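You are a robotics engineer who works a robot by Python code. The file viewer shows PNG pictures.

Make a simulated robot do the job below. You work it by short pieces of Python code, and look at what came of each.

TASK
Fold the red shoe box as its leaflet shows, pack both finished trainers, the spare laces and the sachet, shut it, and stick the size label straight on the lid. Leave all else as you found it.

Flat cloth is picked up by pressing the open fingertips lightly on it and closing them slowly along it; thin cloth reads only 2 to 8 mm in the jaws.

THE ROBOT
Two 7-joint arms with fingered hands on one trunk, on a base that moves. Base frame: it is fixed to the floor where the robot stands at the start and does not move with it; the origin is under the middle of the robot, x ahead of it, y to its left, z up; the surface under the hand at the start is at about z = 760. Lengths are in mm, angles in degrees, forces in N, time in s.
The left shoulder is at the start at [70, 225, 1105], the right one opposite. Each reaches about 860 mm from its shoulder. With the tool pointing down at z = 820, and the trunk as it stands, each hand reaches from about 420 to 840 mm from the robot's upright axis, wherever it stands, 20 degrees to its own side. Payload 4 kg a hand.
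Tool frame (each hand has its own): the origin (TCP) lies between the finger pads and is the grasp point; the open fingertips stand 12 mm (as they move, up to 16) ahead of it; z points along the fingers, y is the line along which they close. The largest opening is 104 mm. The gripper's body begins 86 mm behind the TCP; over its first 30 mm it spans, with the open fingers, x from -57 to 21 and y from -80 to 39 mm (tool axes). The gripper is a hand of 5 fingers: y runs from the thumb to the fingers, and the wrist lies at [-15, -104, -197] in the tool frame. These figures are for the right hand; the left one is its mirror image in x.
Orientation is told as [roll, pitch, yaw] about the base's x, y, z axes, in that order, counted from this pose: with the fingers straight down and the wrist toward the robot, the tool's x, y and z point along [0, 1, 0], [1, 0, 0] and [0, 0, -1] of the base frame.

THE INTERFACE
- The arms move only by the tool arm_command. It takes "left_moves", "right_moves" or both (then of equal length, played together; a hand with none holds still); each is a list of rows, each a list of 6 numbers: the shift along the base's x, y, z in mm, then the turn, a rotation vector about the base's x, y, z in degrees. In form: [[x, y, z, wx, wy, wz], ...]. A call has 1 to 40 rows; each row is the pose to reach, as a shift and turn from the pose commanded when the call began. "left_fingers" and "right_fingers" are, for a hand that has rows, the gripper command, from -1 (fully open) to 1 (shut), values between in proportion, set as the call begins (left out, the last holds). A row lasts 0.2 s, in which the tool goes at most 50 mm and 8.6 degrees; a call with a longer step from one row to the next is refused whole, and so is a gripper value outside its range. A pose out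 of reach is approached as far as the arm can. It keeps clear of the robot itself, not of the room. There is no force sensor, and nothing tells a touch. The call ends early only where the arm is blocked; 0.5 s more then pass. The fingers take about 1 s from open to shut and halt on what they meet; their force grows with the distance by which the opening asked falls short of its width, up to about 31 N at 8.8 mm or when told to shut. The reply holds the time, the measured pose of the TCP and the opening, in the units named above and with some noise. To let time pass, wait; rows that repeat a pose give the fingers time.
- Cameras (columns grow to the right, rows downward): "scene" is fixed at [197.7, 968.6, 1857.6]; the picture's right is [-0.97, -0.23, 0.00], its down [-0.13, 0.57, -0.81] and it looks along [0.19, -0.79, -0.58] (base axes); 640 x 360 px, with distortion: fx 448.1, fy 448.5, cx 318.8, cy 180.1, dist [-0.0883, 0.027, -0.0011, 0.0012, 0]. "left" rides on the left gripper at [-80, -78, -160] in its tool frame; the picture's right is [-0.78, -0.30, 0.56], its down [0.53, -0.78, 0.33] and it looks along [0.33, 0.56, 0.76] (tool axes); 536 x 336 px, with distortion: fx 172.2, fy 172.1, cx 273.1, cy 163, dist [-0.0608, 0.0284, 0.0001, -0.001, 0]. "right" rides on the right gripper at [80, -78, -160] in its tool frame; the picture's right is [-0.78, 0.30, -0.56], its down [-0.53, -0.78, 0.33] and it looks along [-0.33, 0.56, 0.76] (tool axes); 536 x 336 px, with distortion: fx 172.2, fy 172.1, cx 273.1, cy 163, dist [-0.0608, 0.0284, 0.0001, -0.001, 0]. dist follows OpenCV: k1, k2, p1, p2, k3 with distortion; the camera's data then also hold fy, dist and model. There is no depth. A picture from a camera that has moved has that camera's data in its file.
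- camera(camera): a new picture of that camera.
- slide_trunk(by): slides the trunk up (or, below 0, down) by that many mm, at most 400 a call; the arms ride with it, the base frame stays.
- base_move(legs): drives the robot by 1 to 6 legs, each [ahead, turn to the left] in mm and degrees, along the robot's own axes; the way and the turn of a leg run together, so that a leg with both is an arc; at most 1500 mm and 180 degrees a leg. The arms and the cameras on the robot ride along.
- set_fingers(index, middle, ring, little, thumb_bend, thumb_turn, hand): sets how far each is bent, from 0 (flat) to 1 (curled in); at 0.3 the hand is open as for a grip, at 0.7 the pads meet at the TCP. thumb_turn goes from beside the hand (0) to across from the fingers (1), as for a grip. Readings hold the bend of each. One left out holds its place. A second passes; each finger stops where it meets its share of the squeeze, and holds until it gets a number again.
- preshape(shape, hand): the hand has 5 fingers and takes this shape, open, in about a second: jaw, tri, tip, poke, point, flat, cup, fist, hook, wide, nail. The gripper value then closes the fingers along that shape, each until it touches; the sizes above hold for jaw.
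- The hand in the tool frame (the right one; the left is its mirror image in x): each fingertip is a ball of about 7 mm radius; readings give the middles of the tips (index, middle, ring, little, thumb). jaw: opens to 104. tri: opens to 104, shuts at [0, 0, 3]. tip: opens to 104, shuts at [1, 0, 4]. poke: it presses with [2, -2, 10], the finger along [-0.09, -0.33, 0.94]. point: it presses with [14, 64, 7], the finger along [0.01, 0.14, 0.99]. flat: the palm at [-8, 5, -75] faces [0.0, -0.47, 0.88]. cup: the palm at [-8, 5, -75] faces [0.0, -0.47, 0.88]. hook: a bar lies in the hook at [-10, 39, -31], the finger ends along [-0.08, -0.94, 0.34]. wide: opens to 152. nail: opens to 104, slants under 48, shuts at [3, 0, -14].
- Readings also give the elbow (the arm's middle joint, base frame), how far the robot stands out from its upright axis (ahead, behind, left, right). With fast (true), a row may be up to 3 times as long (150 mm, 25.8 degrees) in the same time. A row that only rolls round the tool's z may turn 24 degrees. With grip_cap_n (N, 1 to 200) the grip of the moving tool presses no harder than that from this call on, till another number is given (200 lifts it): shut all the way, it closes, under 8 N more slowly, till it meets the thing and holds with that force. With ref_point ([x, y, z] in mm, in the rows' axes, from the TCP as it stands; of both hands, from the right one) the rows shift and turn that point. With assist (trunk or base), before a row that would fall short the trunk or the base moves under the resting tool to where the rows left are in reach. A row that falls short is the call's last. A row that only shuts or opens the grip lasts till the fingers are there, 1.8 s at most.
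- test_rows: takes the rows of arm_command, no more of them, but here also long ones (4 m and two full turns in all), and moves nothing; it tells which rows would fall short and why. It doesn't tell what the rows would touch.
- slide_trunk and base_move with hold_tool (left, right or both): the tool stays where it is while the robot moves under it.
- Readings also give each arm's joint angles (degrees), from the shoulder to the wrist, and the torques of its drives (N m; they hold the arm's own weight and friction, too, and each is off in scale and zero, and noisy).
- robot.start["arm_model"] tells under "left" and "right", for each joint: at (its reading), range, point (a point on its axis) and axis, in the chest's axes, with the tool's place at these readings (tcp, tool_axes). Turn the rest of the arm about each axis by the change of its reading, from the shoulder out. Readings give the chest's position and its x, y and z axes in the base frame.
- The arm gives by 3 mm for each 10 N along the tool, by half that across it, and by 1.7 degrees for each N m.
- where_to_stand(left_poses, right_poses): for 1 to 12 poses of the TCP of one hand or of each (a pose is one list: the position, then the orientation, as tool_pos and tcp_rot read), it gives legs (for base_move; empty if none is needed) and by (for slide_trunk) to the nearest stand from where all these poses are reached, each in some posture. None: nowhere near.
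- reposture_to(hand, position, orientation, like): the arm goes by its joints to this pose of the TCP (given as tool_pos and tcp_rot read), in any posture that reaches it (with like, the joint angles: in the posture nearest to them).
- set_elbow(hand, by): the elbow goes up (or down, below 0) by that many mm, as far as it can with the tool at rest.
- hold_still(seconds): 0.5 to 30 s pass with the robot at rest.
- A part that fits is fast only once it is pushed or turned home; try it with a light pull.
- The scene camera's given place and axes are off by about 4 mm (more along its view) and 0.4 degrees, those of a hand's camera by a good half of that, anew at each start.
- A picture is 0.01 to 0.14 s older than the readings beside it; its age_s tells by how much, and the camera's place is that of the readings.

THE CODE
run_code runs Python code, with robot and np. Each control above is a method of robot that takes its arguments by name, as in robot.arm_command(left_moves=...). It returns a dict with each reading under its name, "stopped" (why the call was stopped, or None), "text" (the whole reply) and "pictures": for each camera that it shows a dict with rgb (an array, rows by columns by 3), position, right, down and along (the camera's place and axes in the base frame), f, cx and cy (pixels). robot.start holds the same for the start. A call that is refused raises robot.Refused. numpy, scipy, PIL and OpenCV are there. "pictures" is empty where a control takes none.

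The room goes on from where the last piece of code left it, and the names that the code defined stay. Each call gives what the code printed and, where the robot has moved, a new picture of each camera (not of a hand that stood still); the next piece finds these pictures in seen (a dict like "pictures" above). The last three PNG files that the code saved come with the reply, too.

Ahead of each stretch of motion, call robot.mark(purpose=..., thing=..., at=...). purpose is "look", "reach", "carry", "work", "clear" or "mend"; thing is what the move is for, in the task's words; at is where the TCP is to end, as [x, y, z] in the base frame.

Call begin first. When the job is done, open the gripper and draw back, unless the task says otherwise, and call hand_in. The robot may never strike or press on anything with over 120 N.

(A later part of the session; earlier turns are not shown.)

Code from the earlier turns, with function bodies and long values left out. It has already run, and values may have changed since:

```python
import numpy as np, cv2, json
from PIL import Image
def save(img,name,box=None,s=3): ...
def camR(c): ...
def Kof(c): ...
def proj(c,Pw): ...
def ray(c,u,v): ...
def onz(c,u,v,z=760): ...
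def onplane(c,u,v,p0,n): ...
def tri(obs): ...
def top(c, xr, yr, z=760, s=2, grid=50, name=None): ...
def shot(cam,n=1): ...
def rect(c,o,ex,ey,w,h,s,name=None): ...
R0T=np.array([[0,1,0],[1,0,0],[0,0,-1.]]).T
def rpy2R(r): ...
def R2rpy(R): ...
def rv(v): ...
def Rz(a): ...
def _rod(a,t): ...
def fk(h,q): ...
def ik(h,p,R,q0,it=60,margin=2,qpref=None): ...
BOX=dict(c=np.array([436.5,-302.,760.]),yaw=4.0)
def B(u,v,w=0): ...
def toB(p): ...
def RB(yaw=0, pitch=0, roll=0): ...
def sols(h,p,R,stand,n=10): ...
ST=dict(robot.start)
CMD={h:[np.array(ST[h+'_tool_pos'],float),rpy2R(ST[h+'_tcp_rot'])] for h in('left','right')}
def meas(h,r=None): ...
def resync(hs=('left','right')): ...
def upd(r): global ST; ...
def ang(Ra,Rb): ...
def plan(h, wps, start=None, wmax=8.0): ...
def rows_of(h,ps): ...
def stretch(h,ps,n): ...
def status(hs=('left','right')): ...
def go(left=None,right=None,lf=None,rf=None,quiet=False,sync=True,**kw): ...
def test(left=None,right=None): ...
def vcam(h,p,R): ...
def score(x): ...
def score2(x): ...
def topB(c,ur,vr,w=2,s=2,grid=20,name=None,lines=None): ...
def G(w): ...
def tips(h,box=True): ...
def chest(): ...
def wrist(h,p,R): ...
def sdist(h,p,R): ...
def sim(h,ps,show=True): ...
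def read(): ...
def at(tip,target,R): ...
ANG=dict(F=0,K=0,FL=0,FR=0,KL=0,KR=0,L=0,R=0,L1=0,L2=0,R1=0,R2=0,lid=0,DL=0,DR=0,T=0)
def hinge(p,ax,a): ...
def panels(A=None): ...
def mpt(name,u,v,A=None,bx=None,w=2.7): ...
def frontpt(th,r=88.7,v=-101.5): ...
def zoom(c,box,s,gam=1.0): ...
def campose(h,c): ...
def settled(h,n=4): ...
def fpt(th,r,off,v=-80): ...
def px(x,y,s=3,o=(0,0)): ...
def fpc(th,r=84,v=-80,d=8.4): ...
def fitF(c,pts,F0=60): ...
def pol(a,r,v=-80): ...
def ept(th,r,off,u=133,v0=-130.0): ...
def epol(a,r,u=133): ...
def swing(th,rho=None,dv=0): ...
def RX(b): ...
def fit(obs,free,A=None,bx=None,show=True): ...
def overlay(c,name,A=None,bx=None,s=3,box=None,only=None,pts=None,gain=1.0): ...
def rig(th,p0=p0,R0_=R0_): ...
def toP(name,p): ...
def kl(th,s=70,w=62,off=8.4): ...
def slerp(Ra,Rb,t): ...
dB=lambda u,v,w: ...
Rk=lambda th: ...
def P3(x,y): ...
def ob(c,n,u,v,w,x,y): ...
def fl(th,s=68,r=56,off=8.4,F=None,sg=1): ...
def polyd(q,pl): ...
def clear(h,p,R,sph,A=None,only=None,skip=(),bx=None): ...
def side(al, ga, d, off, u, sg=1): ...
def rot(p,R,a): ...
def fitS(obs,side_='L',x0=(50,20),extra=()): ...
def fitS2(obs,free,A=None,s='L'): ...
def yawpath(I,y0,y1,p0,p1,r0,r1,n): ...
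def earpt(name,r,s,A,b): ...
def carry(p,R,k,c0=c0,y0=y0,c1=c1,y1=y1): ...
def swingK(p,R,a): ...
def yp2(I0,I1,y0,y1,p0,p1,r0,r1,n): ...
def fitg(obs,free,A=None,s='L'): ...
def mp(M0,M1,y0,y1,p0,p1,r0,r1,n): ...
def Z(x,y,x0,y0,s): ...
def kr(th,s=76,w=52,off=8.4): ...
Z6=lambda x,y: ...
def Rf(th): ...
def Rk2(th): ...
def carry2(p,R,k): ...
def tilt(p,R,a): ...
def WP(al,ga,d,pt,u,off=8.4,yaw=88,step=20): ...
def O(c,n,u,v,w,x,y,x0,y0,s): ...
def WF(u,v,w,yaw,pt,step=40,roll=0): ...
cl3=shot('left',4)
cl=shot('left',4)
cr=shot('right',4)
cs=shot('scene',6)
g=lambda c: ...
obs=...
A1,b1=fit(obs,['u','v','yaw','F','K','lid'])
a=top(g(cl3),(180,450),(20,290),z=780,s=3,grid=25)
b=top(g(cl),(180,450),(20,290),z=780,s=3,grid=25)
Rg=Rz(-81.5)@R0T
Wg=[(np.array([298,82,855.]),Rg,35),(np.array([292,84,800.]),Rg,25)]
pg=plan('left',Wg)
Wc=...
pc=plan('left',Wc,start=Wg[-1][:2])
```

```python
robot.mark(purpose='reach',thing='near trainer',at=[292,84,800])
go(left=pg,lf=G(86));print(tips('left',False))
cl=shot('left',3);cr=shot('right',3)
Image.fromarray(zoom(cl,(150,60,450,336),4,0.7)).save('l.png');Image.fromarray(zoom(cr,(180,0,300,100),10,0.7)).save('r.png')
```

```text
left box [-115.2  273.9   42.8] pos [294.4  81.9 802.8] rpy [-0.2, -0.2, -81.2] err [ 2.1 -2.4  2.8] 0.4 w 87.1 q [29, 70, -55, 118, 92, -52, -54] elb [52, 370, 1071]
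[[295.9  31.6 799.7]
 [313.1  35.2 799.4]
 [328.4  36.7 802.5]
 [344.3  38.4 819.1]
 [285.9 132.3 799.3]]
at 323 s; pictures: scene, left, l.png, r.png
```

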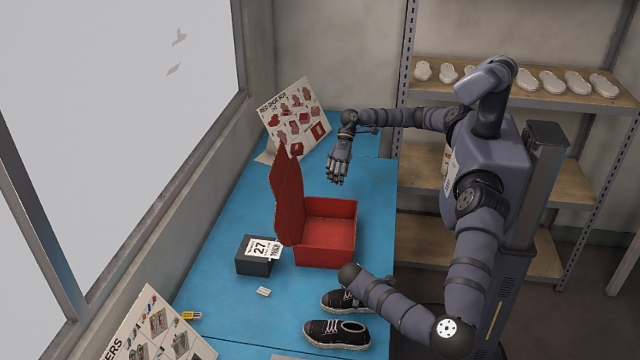

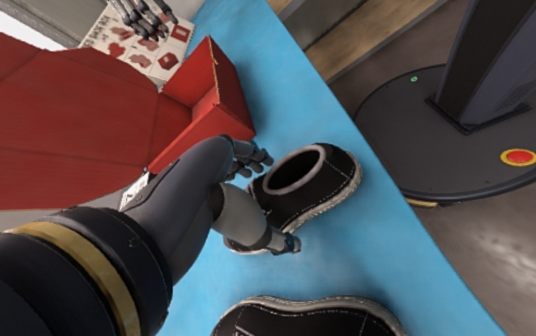

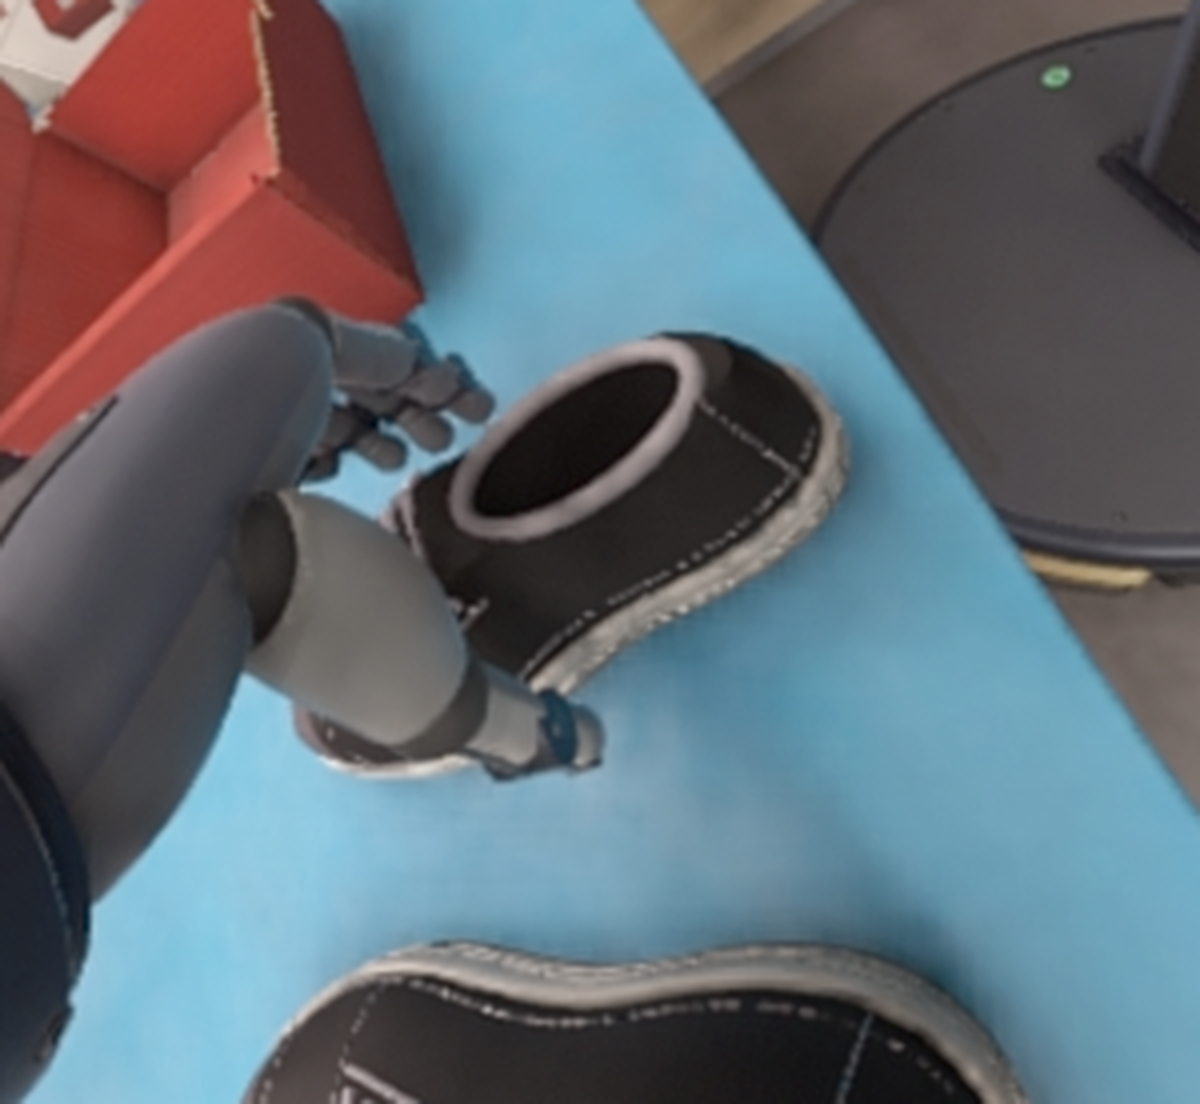

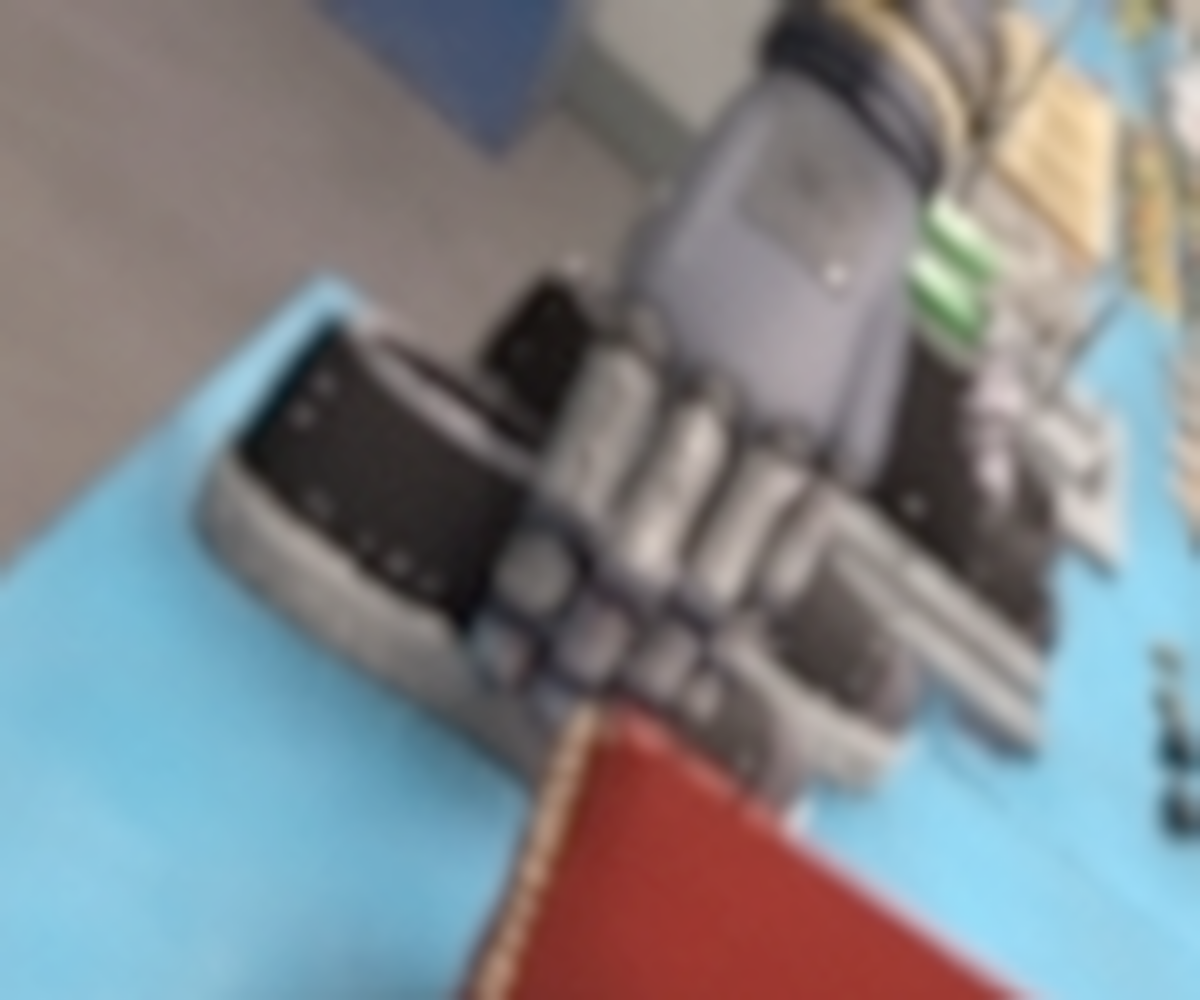

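```python
p=np.array([296,85,797.])
robot.mark(purpose='reach',thing='near trainer',at=p.tolist())
go(left=plan('left',[(p,None,2)]),lf=1,grip_cap_n=20);print(tips('left',False),ST['left_bend'],ST['left_fingertips'])
cl=shot('left',3);Image.fromarray(zoom(cl,(150,60,450,336),4,0.7)).save('l.png')
```

```text
left box [-112.9  275.    39.1] pos [296.5  83.2 799.1] rpy [-0.1, 0.0, -81.4] err [ 0.3 -1.8  2.1] 0.1 w 65.3 q [29, 69, -55, 117, 93, -52, -54] elb [53, 370, 1073]
[[296.8  42.2 795.3]
 [313.6  48.4 795.2]
 [329.   52.  799.3]
 [345.5  51.9 811.4]
 [290.7 122.8 795.7]] [0.45, 0.47, 0.48, 0.49, 0.44, 0.99] [[-5.8, 40.6, 3.8], [11.7, 37.0, 3.9], [27.5, 35.7, -0.2], [43.7, 38.3, -12.4], [0.2, -40.0, 3.4]]
at 324 s; pictures: scene, left, l.png
```

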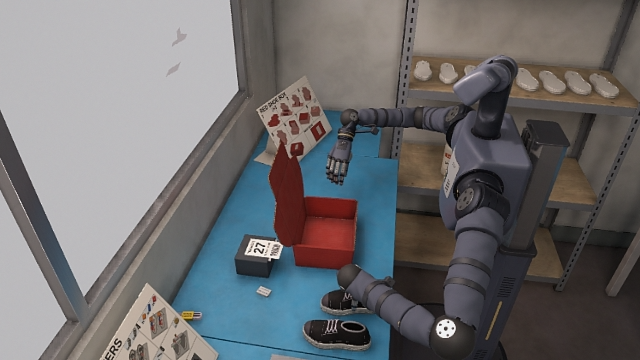

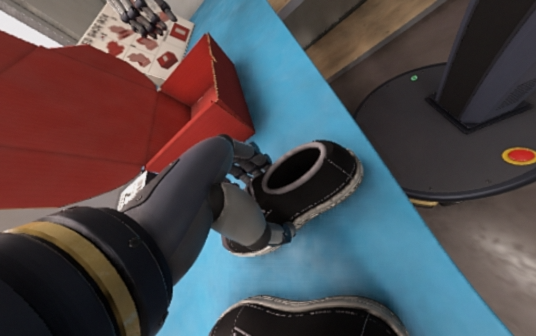

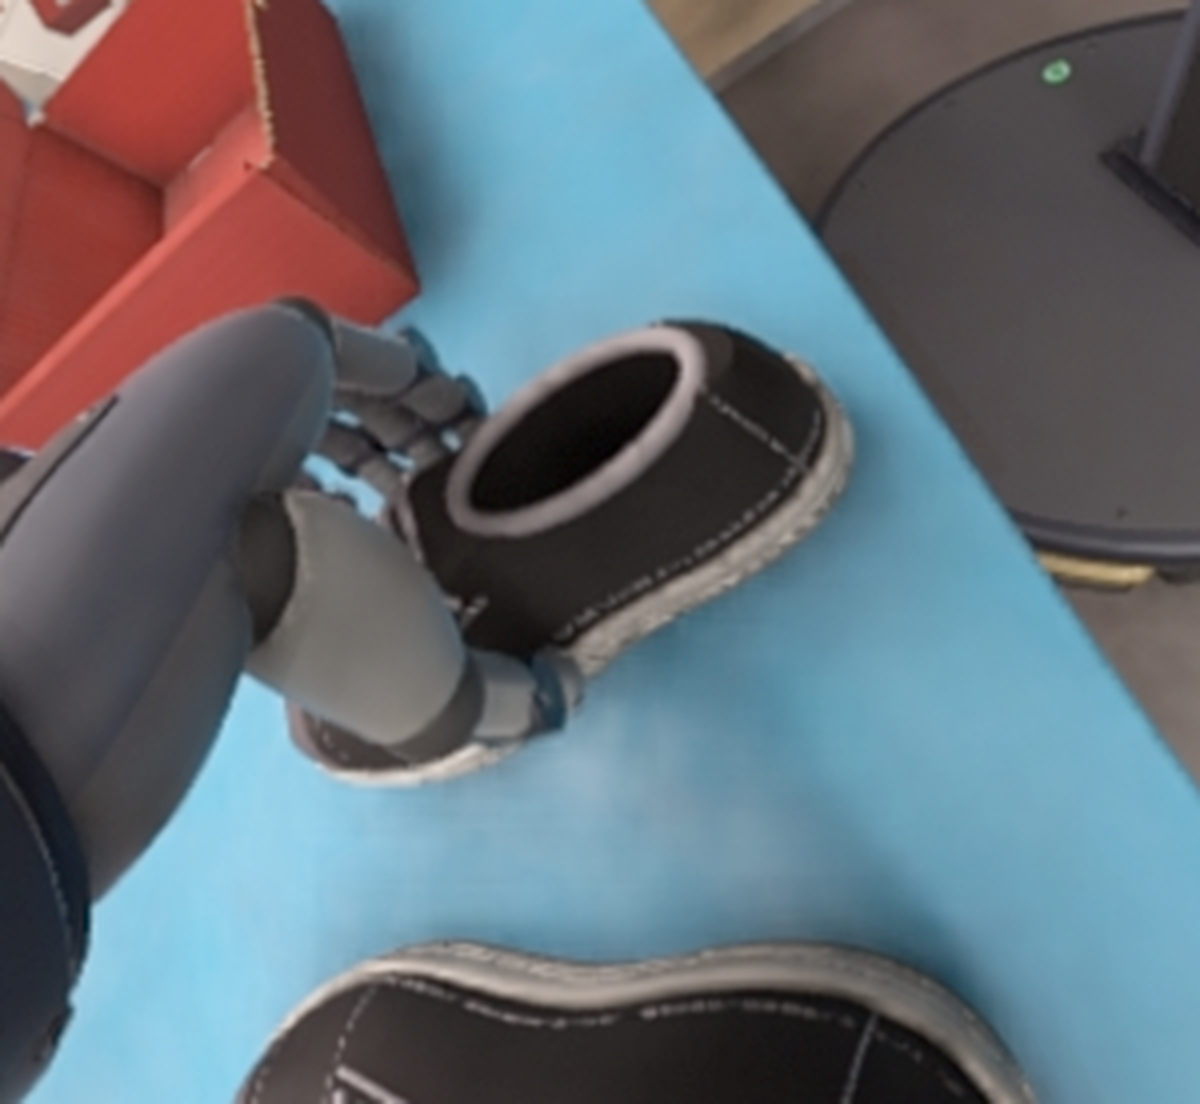

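```python
go(left=[tuple(CMD['left'])],lf=1,grip_cap_n=22);print(ST['left_bend'],ST['left_fingertips'])
GR=dict(p=meas('left')[0],R=meas('left')[1],c=shot('left',2))
Wc=[(np.array([297,84,815.]),Rg,10),(np.array([300,80,865.]),Rg,30)]
robot.mark(purpose='carry',thing='near trainer',at=B(46,-10,44).round().tolist())
go(left=plan('left',Wc));print(ST['left_bend'],ST['left_fingertips'])
cl=shot('left',3);cr=shot('right',3)
Image.fromarray(np.hstack([zoom(GR['c'],(200,110,390,280),4,0.7),zoom(cl,(200,110,390,280),4,0.7)])).save('l.png');Image.fromarray(zoom(cr,(180,0,300,100),10,0.7)).save('r.png')
```

```text
left box [-113.   275.3   38.8] pos [296.4  83.5 798.8] rpy [-0.3, 0.0, -81.2] err [ 0.2 -1.5  1.8] 0.4 w 50.7 q [29, 69, -55, 117, 92, -52, -54] elb [53, 370, 1073]
[0.52, 0.5, 0.48, 0.55, 0.5, 1.0] [[-5.7, 30.3, 4.7], [10.6, 34.2, 3.6], [27.1, 36.8, 0.4], [42.9, 28.7, -11.5], [0.4, -34.9, 3.1]]
left box [-110.3  272.8  104.6] pos [299.4  81.4 864.6] rpy [-0.3, -0.1, -81.2] err [-0.4  1.5 -0.4] 0.4 w 45.6 q [34, 72, -50, 123, 97, -59, -49] elb [57, 375, 1092]
[0.53, 0.5, 0.49, 0.57, 0.55, 1.0] [[-5.3, 29.3, 3.7], [11.1, 32.7, 3.7], [26.4, 35.4, 0.8], [43.5, 27.1, -12.0], [-0.5, -34.2, 3.4]]
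at 327 s; pictures: scene, left, l.png, r.png
```

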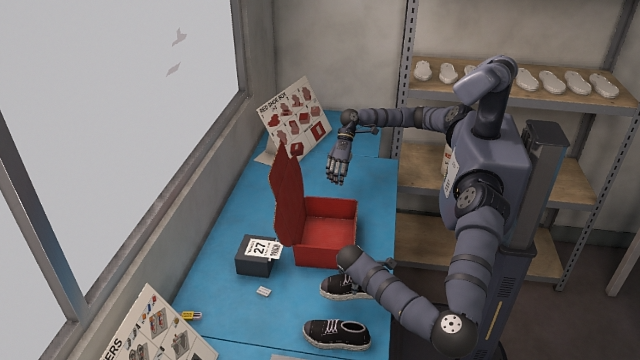

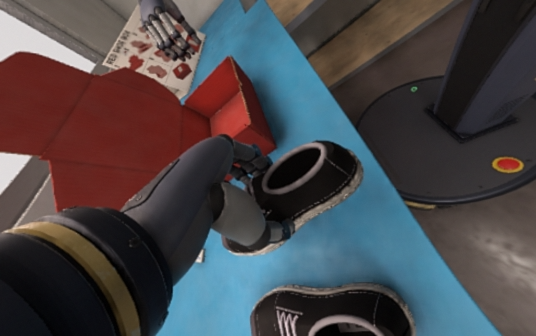

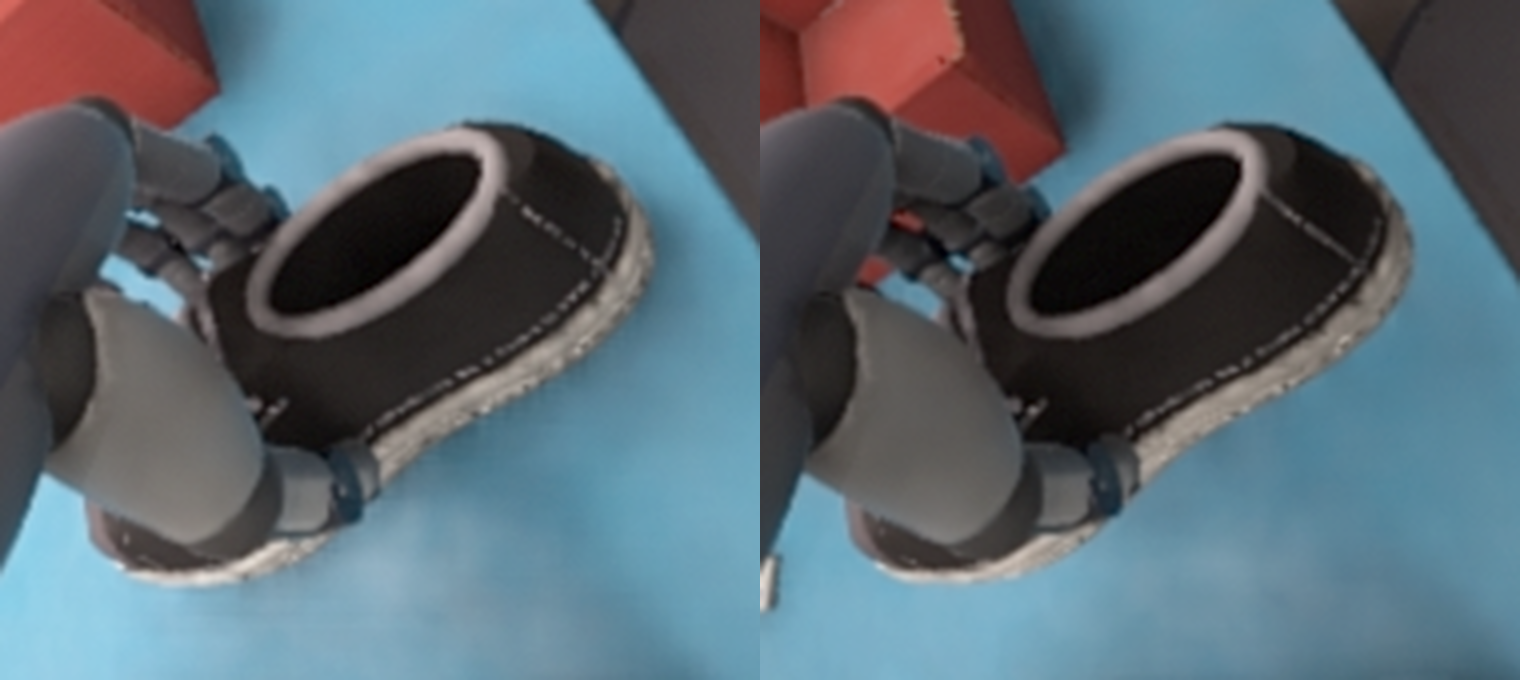

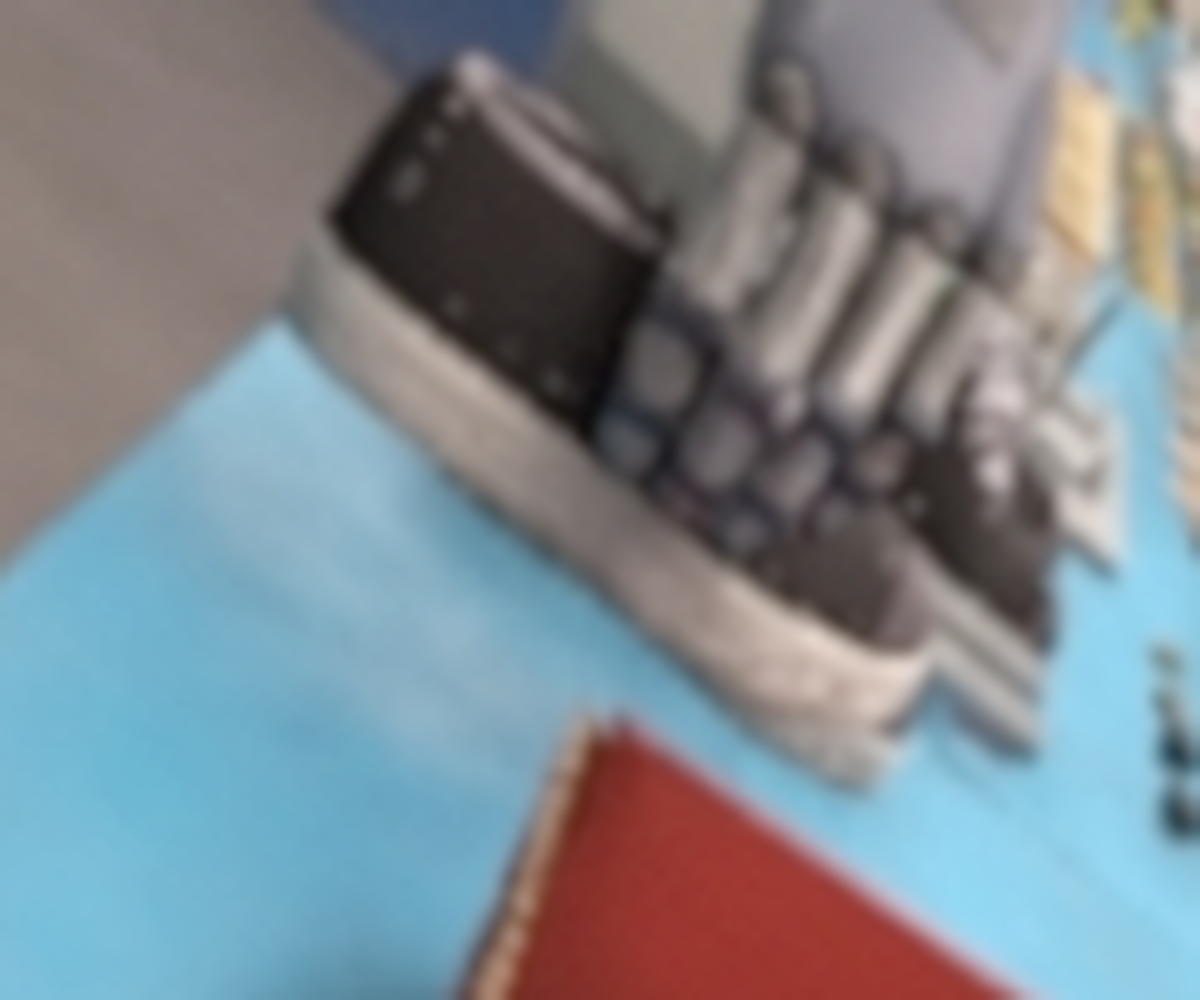

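```python
Wc=[(np.array([330,30,912.]),Rz(-55)@R0T,45),(B(-5,45,155),RB(-18,2,0),48),(B(36,-7,142),RB(0,6,0),40)]
go(left=plan('left',Wc));print(ST['left_fingertips'])
cl=shot('left',3);cr=shot('right',3)
overlay(cl,'l.png',s=3,gain=1.3);overlay(cr,'r.png',s=3,gain=1.3)
```

```text
left box [ 35.9  -6.1 144.7] pos [ 480.1 -176.5  904.7] rpy [0.2, -6.0, 7.5] err [-0.1  0.9  2.7] 0.3 w 45.4 q [52, 6, -65, 102, 10, -102, 69] elb [265, 102, 983]
[[-5.3, 29.3, 3.7], [11.1, 32.7, 3.7], [26.4, 35.4, 0.8], [43.5, 27.1, -12.0], [-0.5, -34.2, 3.4]]
at 330 s; pictures: scene, left, l.png, r.png
```

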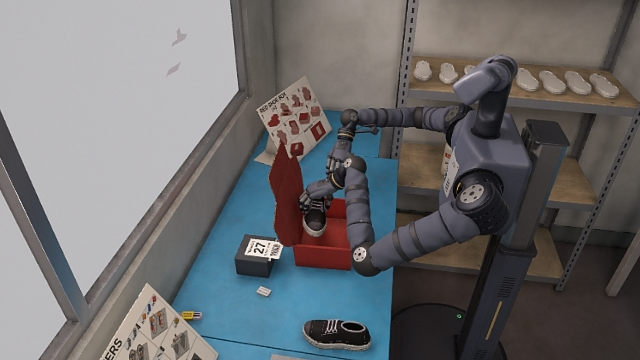

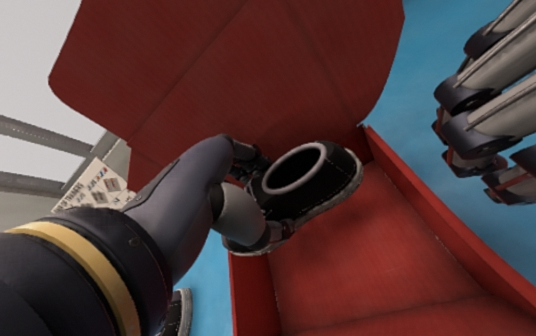

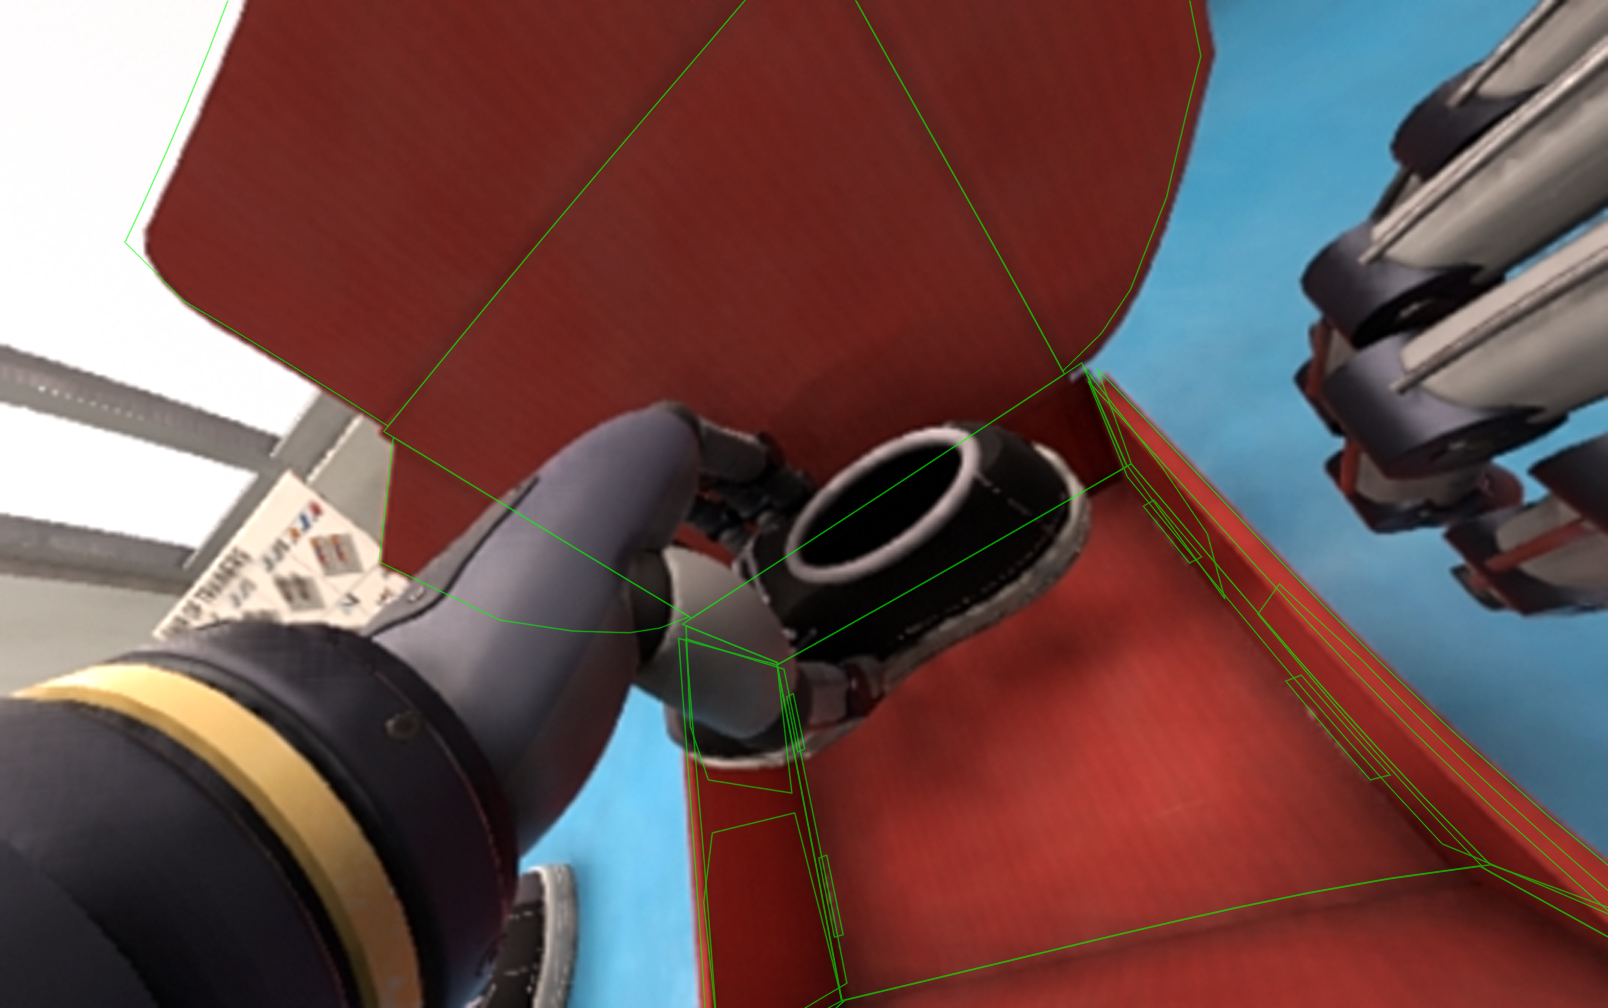

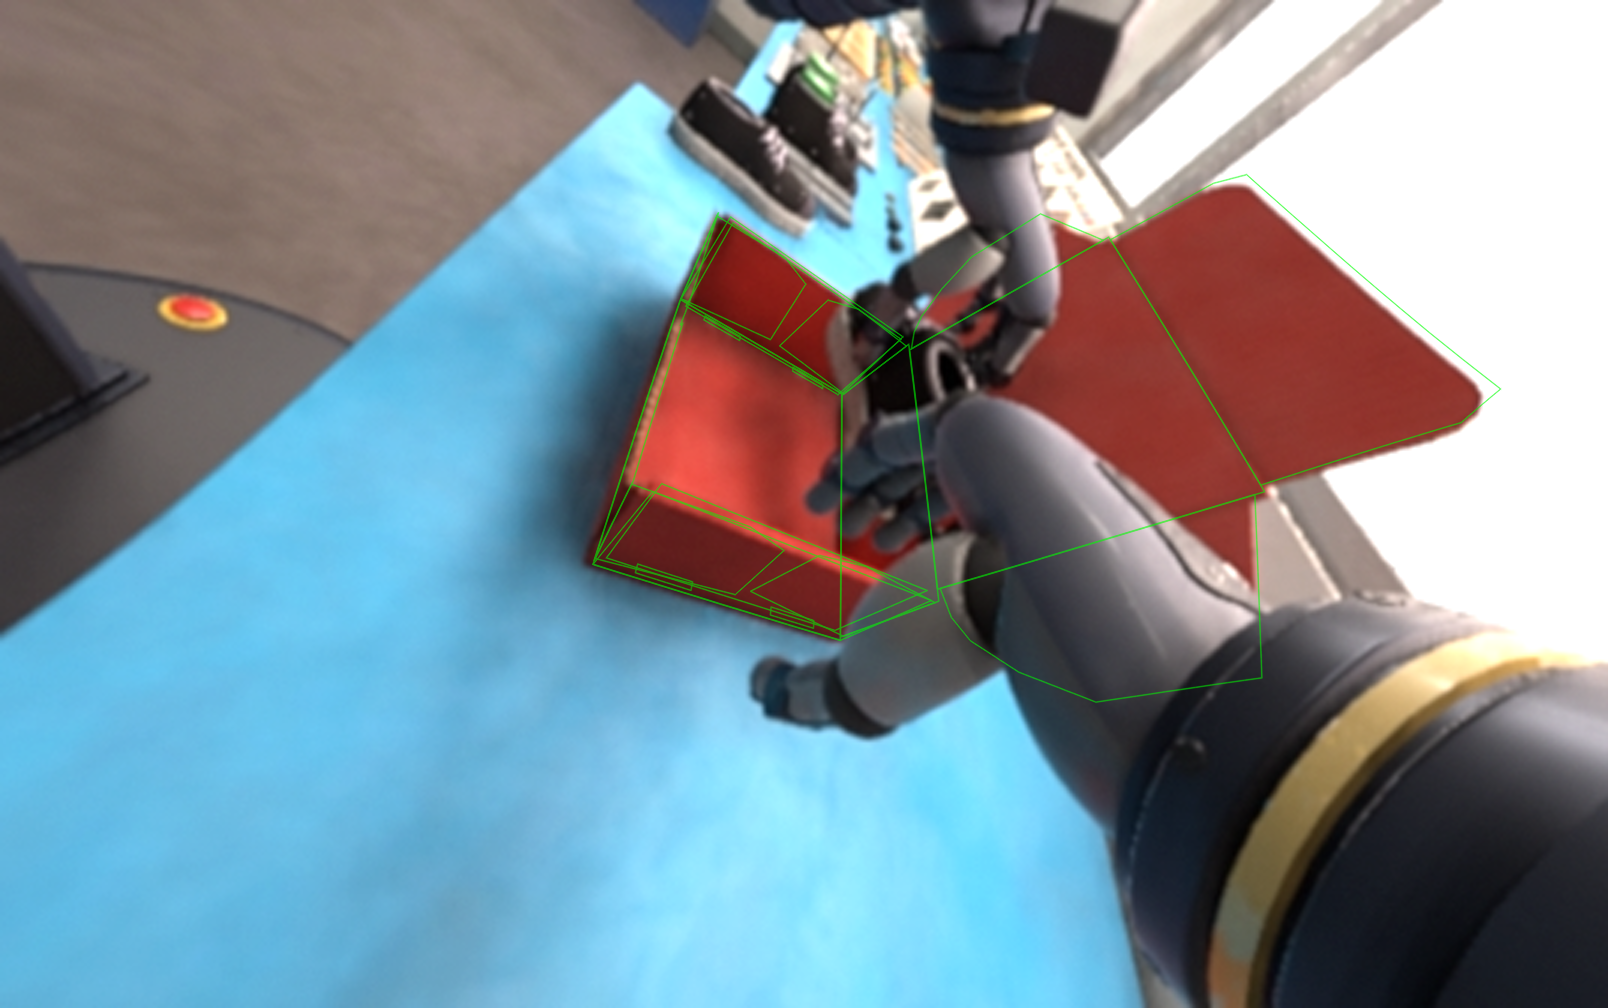

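```python
save(np.clip(255*(cl['rgb']/255.)**0.6,0,255).astype(np.uint8),'z.png',(330,100,536,336),5)
obs=[ob(cl,'base',-89.5,-124,2.7,1484,882),ob(cl,'base',89.5,-124,2.7,1122,478),ob(cl,'lid',362,125,2.7,380,432),ob(cl,'DL',328,204,2.7,381,563),ob(cl,'K',183,-128,2.7,1080,378),
(cl,'base',(-89.5,-100,-89.5,100),None,2.7)+P3(1000,965),(cl,'base',(-89.5,124,89.5,124),None,2.7)+P3(830,900),
ob(cr,'base',-92,-133,0,584,565),ob(cr,'F',-183,-130.5,1.4,629,484),ob(cr,'F',-183,130.5,1.4,717,209),ob(cr,'lid',362,-126,1.4,1271,492),ob(cr,'base',92,-133,0,836,640)]
A1,b1=fit(obs,['u','v','yaw','F','K','lid'])
A2,b2=fit(obs[:7],['u','v','yaw','lid'])
```

```text
{'u': -6.6, 'v': -1.7, 'yaw': 0.3, 'F': 87.0, 'K': 82.6, 'lid': -8.0} c [ 437.4 -177.6  760. ] yaw 7.7 res [-2.6  0.3  1.4  0.9  0.7  1.9 -0.5  0.9  1.2 -2.7  1.9 -1.9 -1.1  0.
  0.3 -0.3 -0.7  0.7 -1.4  3.1 -1.1  0.1]
{'u': -6.8, 'v': -1.9, 'yaw': 0.5, 'lid': -11.8} c [ 437.1 -177.8  760. ] yaw 7.9 res [-2.1 -0.   1.2  0.9  2.1  1.7  0.1  1.   2.2 -1.5  2.2 -2. ]
at 330 s; pictures: z.png
```

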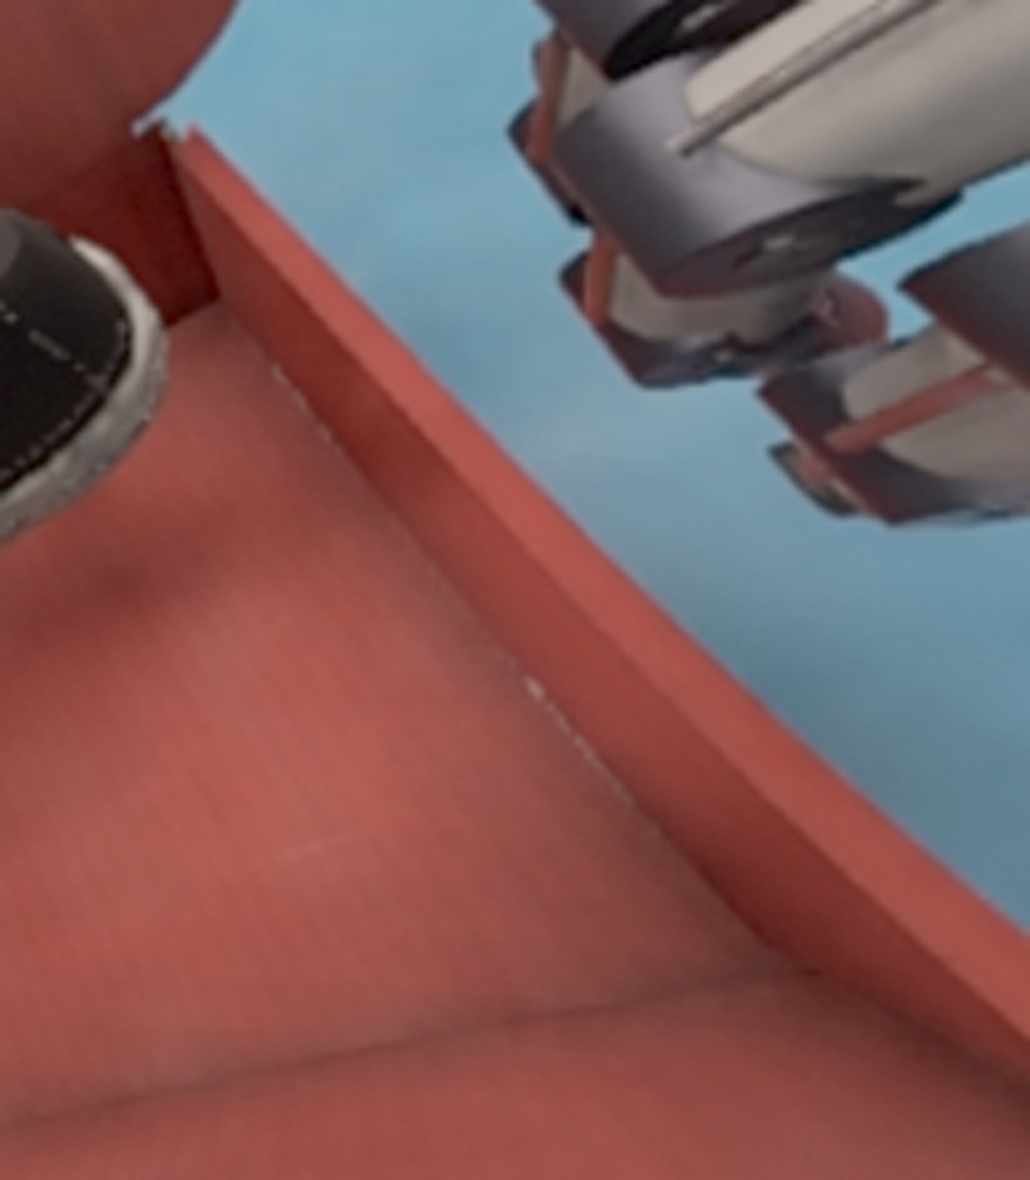

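```python
BOX['c']=np.array([438.,-177.5,760]);BOX['yaw']=7.7;ANG.update(F=86.5,K=83,lid=-8.5)
Wd=[(B(44,-6,100),RB(0,6,0),30),(B(45,-6,58),RB(0,6,0),22),(B(46,-6,43),RB(0,4,0),8)]
Wr=[(CMD['right'][0]+dB(-10,-50,0),None,15)]
robot.mark(purpose='carry',thing='near trainer',at=Wd[-1][0].round().tolist())
go(left=plan('left',Wd),right=plan('right',Wr));print(ST['left_fingertips'])
cl=shot('left',3);cr=shot('right',3)
overlay(cl,'l.png',s=3,gain=1.5);overlay(cr,'r.png',s=3,gain=1.3)
```

```text
left box [45.6 -6.8 44.8] pos [ 484.1 -178.1  804.8] rpy [0.2, -4.3, 7.9] err [-0.4 -0.8  1.8] 0.4 w 45.1 q [45, 8, -71, 92, 6, -89, 73] elb [239, 102, 953]
right box [ -48.4 -234.5  149. ] pos [ 421.5 -416.4  909. ] rpy [0.1, -10.1, 85.3] err [-1.5  0.8 -1. ] 0.2 w 58.1 q [30, 66, -31, 102, 111, -71, -64] elb [142, -678, 1063]
[[-5.3, 29.3, 3.7], [11.1, 32.7, 3.7], [26.4, 35.4, 0.8], [43.5, 27.1, -12.0], [-0.5, -34.2, 3.4]]
at 332 s; pictures: scene, right, left, l.png, r.png
```

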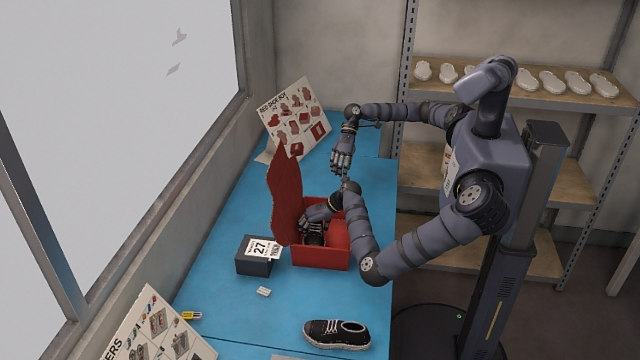

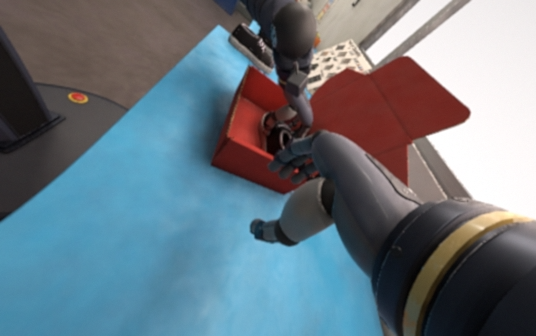

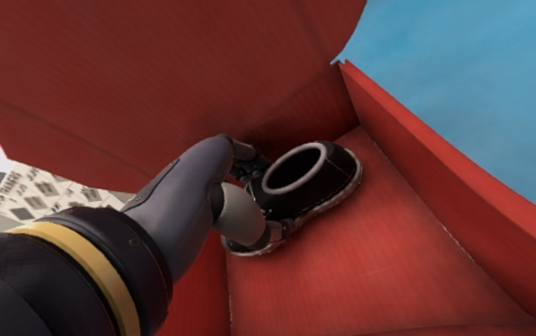

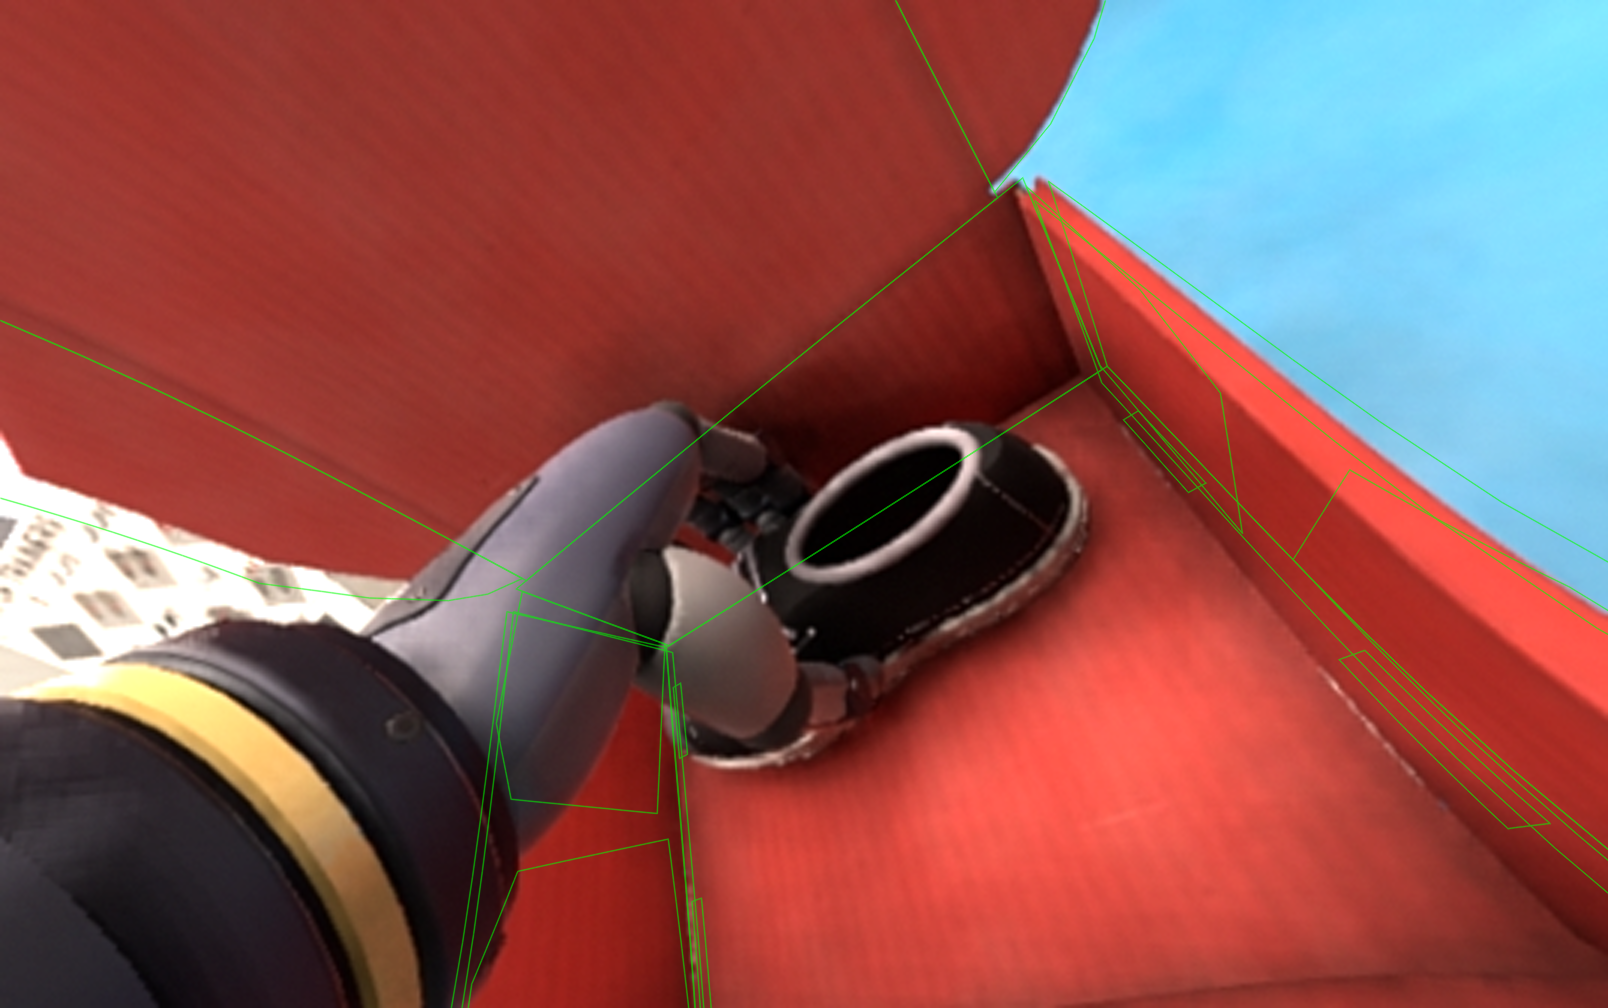

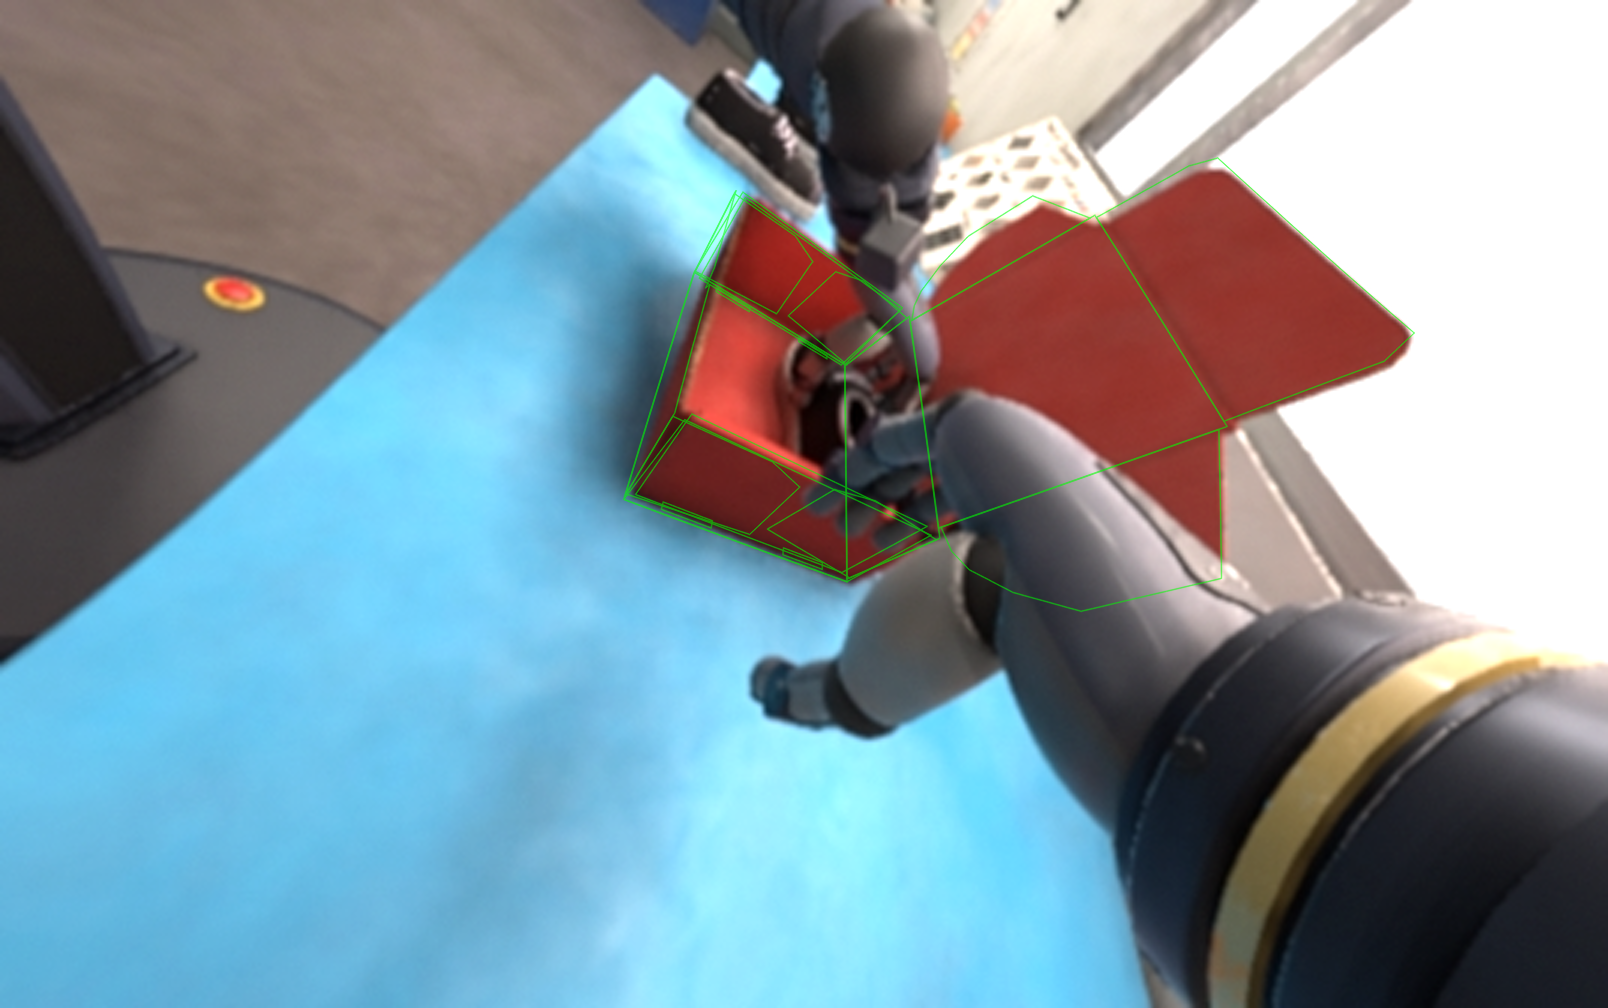

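```python
obs=[ob(cl,'base',91,-124,2.7,1080,372),ob(cl,'K',183,-130,2.7,1020,180),ob(cl,'DL',328,204,2.7,22,471),(cl,'base',(-91,-100,-91,100),None,2.7)+P3(1300,985),(cl,'base',(-91,-100,-91,100),None,2.7)+P3(1590,975),
(cl,'base',(-89.5,124,89.5,124),None,2.7)+P3(692,900),(cl,'base',(-89.5,-124,89.5,-124),None,2.7)+P3(1370,732),(cl,'base',(-89.5,-124,89.5,-124),None,2.7)+P3(1140,450),
ob(cr,'base',-92,-133,0,630,497),ob(cr,'F',-183,-130.5,1.4,683,414),ob(cr,'F',-183,130.5,1.4,746,198),ob(cr,'lid',362,-126,1.4,1236,430),ob(cr,'base',92,-133,0,851,582),ob(cr,'DL',328,204,1.4,1042,203)]
A1,b1=fit(obs,['u','v','yaw','F','K','lid'])
cs=shot('scene',6);Image.fromarray(zoom(cs,(230,195,360,285),10,0.8)).save('s.png')
overlay(cl,'l.png',A1,b1,s=3,gain=1.5)
for u,v in [(190,143),(200,160),(225,183),(185,122)]:
    M=panels(A1)['DL'][0];print((b1['c']+RX(b1)@(M@np.array([u,v,0,1]))[:3]).round(0))
```

```text
{'u': 8.2, 'v': 3.4, 'yaw': -1.7, 'F': 86.6, 'K': 85.2, 'lid': -11.3} c [ 445.7 -173.1  760. ] yaw 6.0 res [-0.3  0.3 -0.3 -0.3 -0.5  0.1 -0.5  0.3  0.1 -1.3 -0.6  0.5 -0.7  0.6
 -2.   1.  -0.7 -1.2  1.7 -0.5  0.2 -0.7  0.3]
[533. -20. 858.]
[534.  -3. 868.]
[539.  21. 892.]
[534. -41. 854.]
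at 332 s; pictures: s.png, l.png
```

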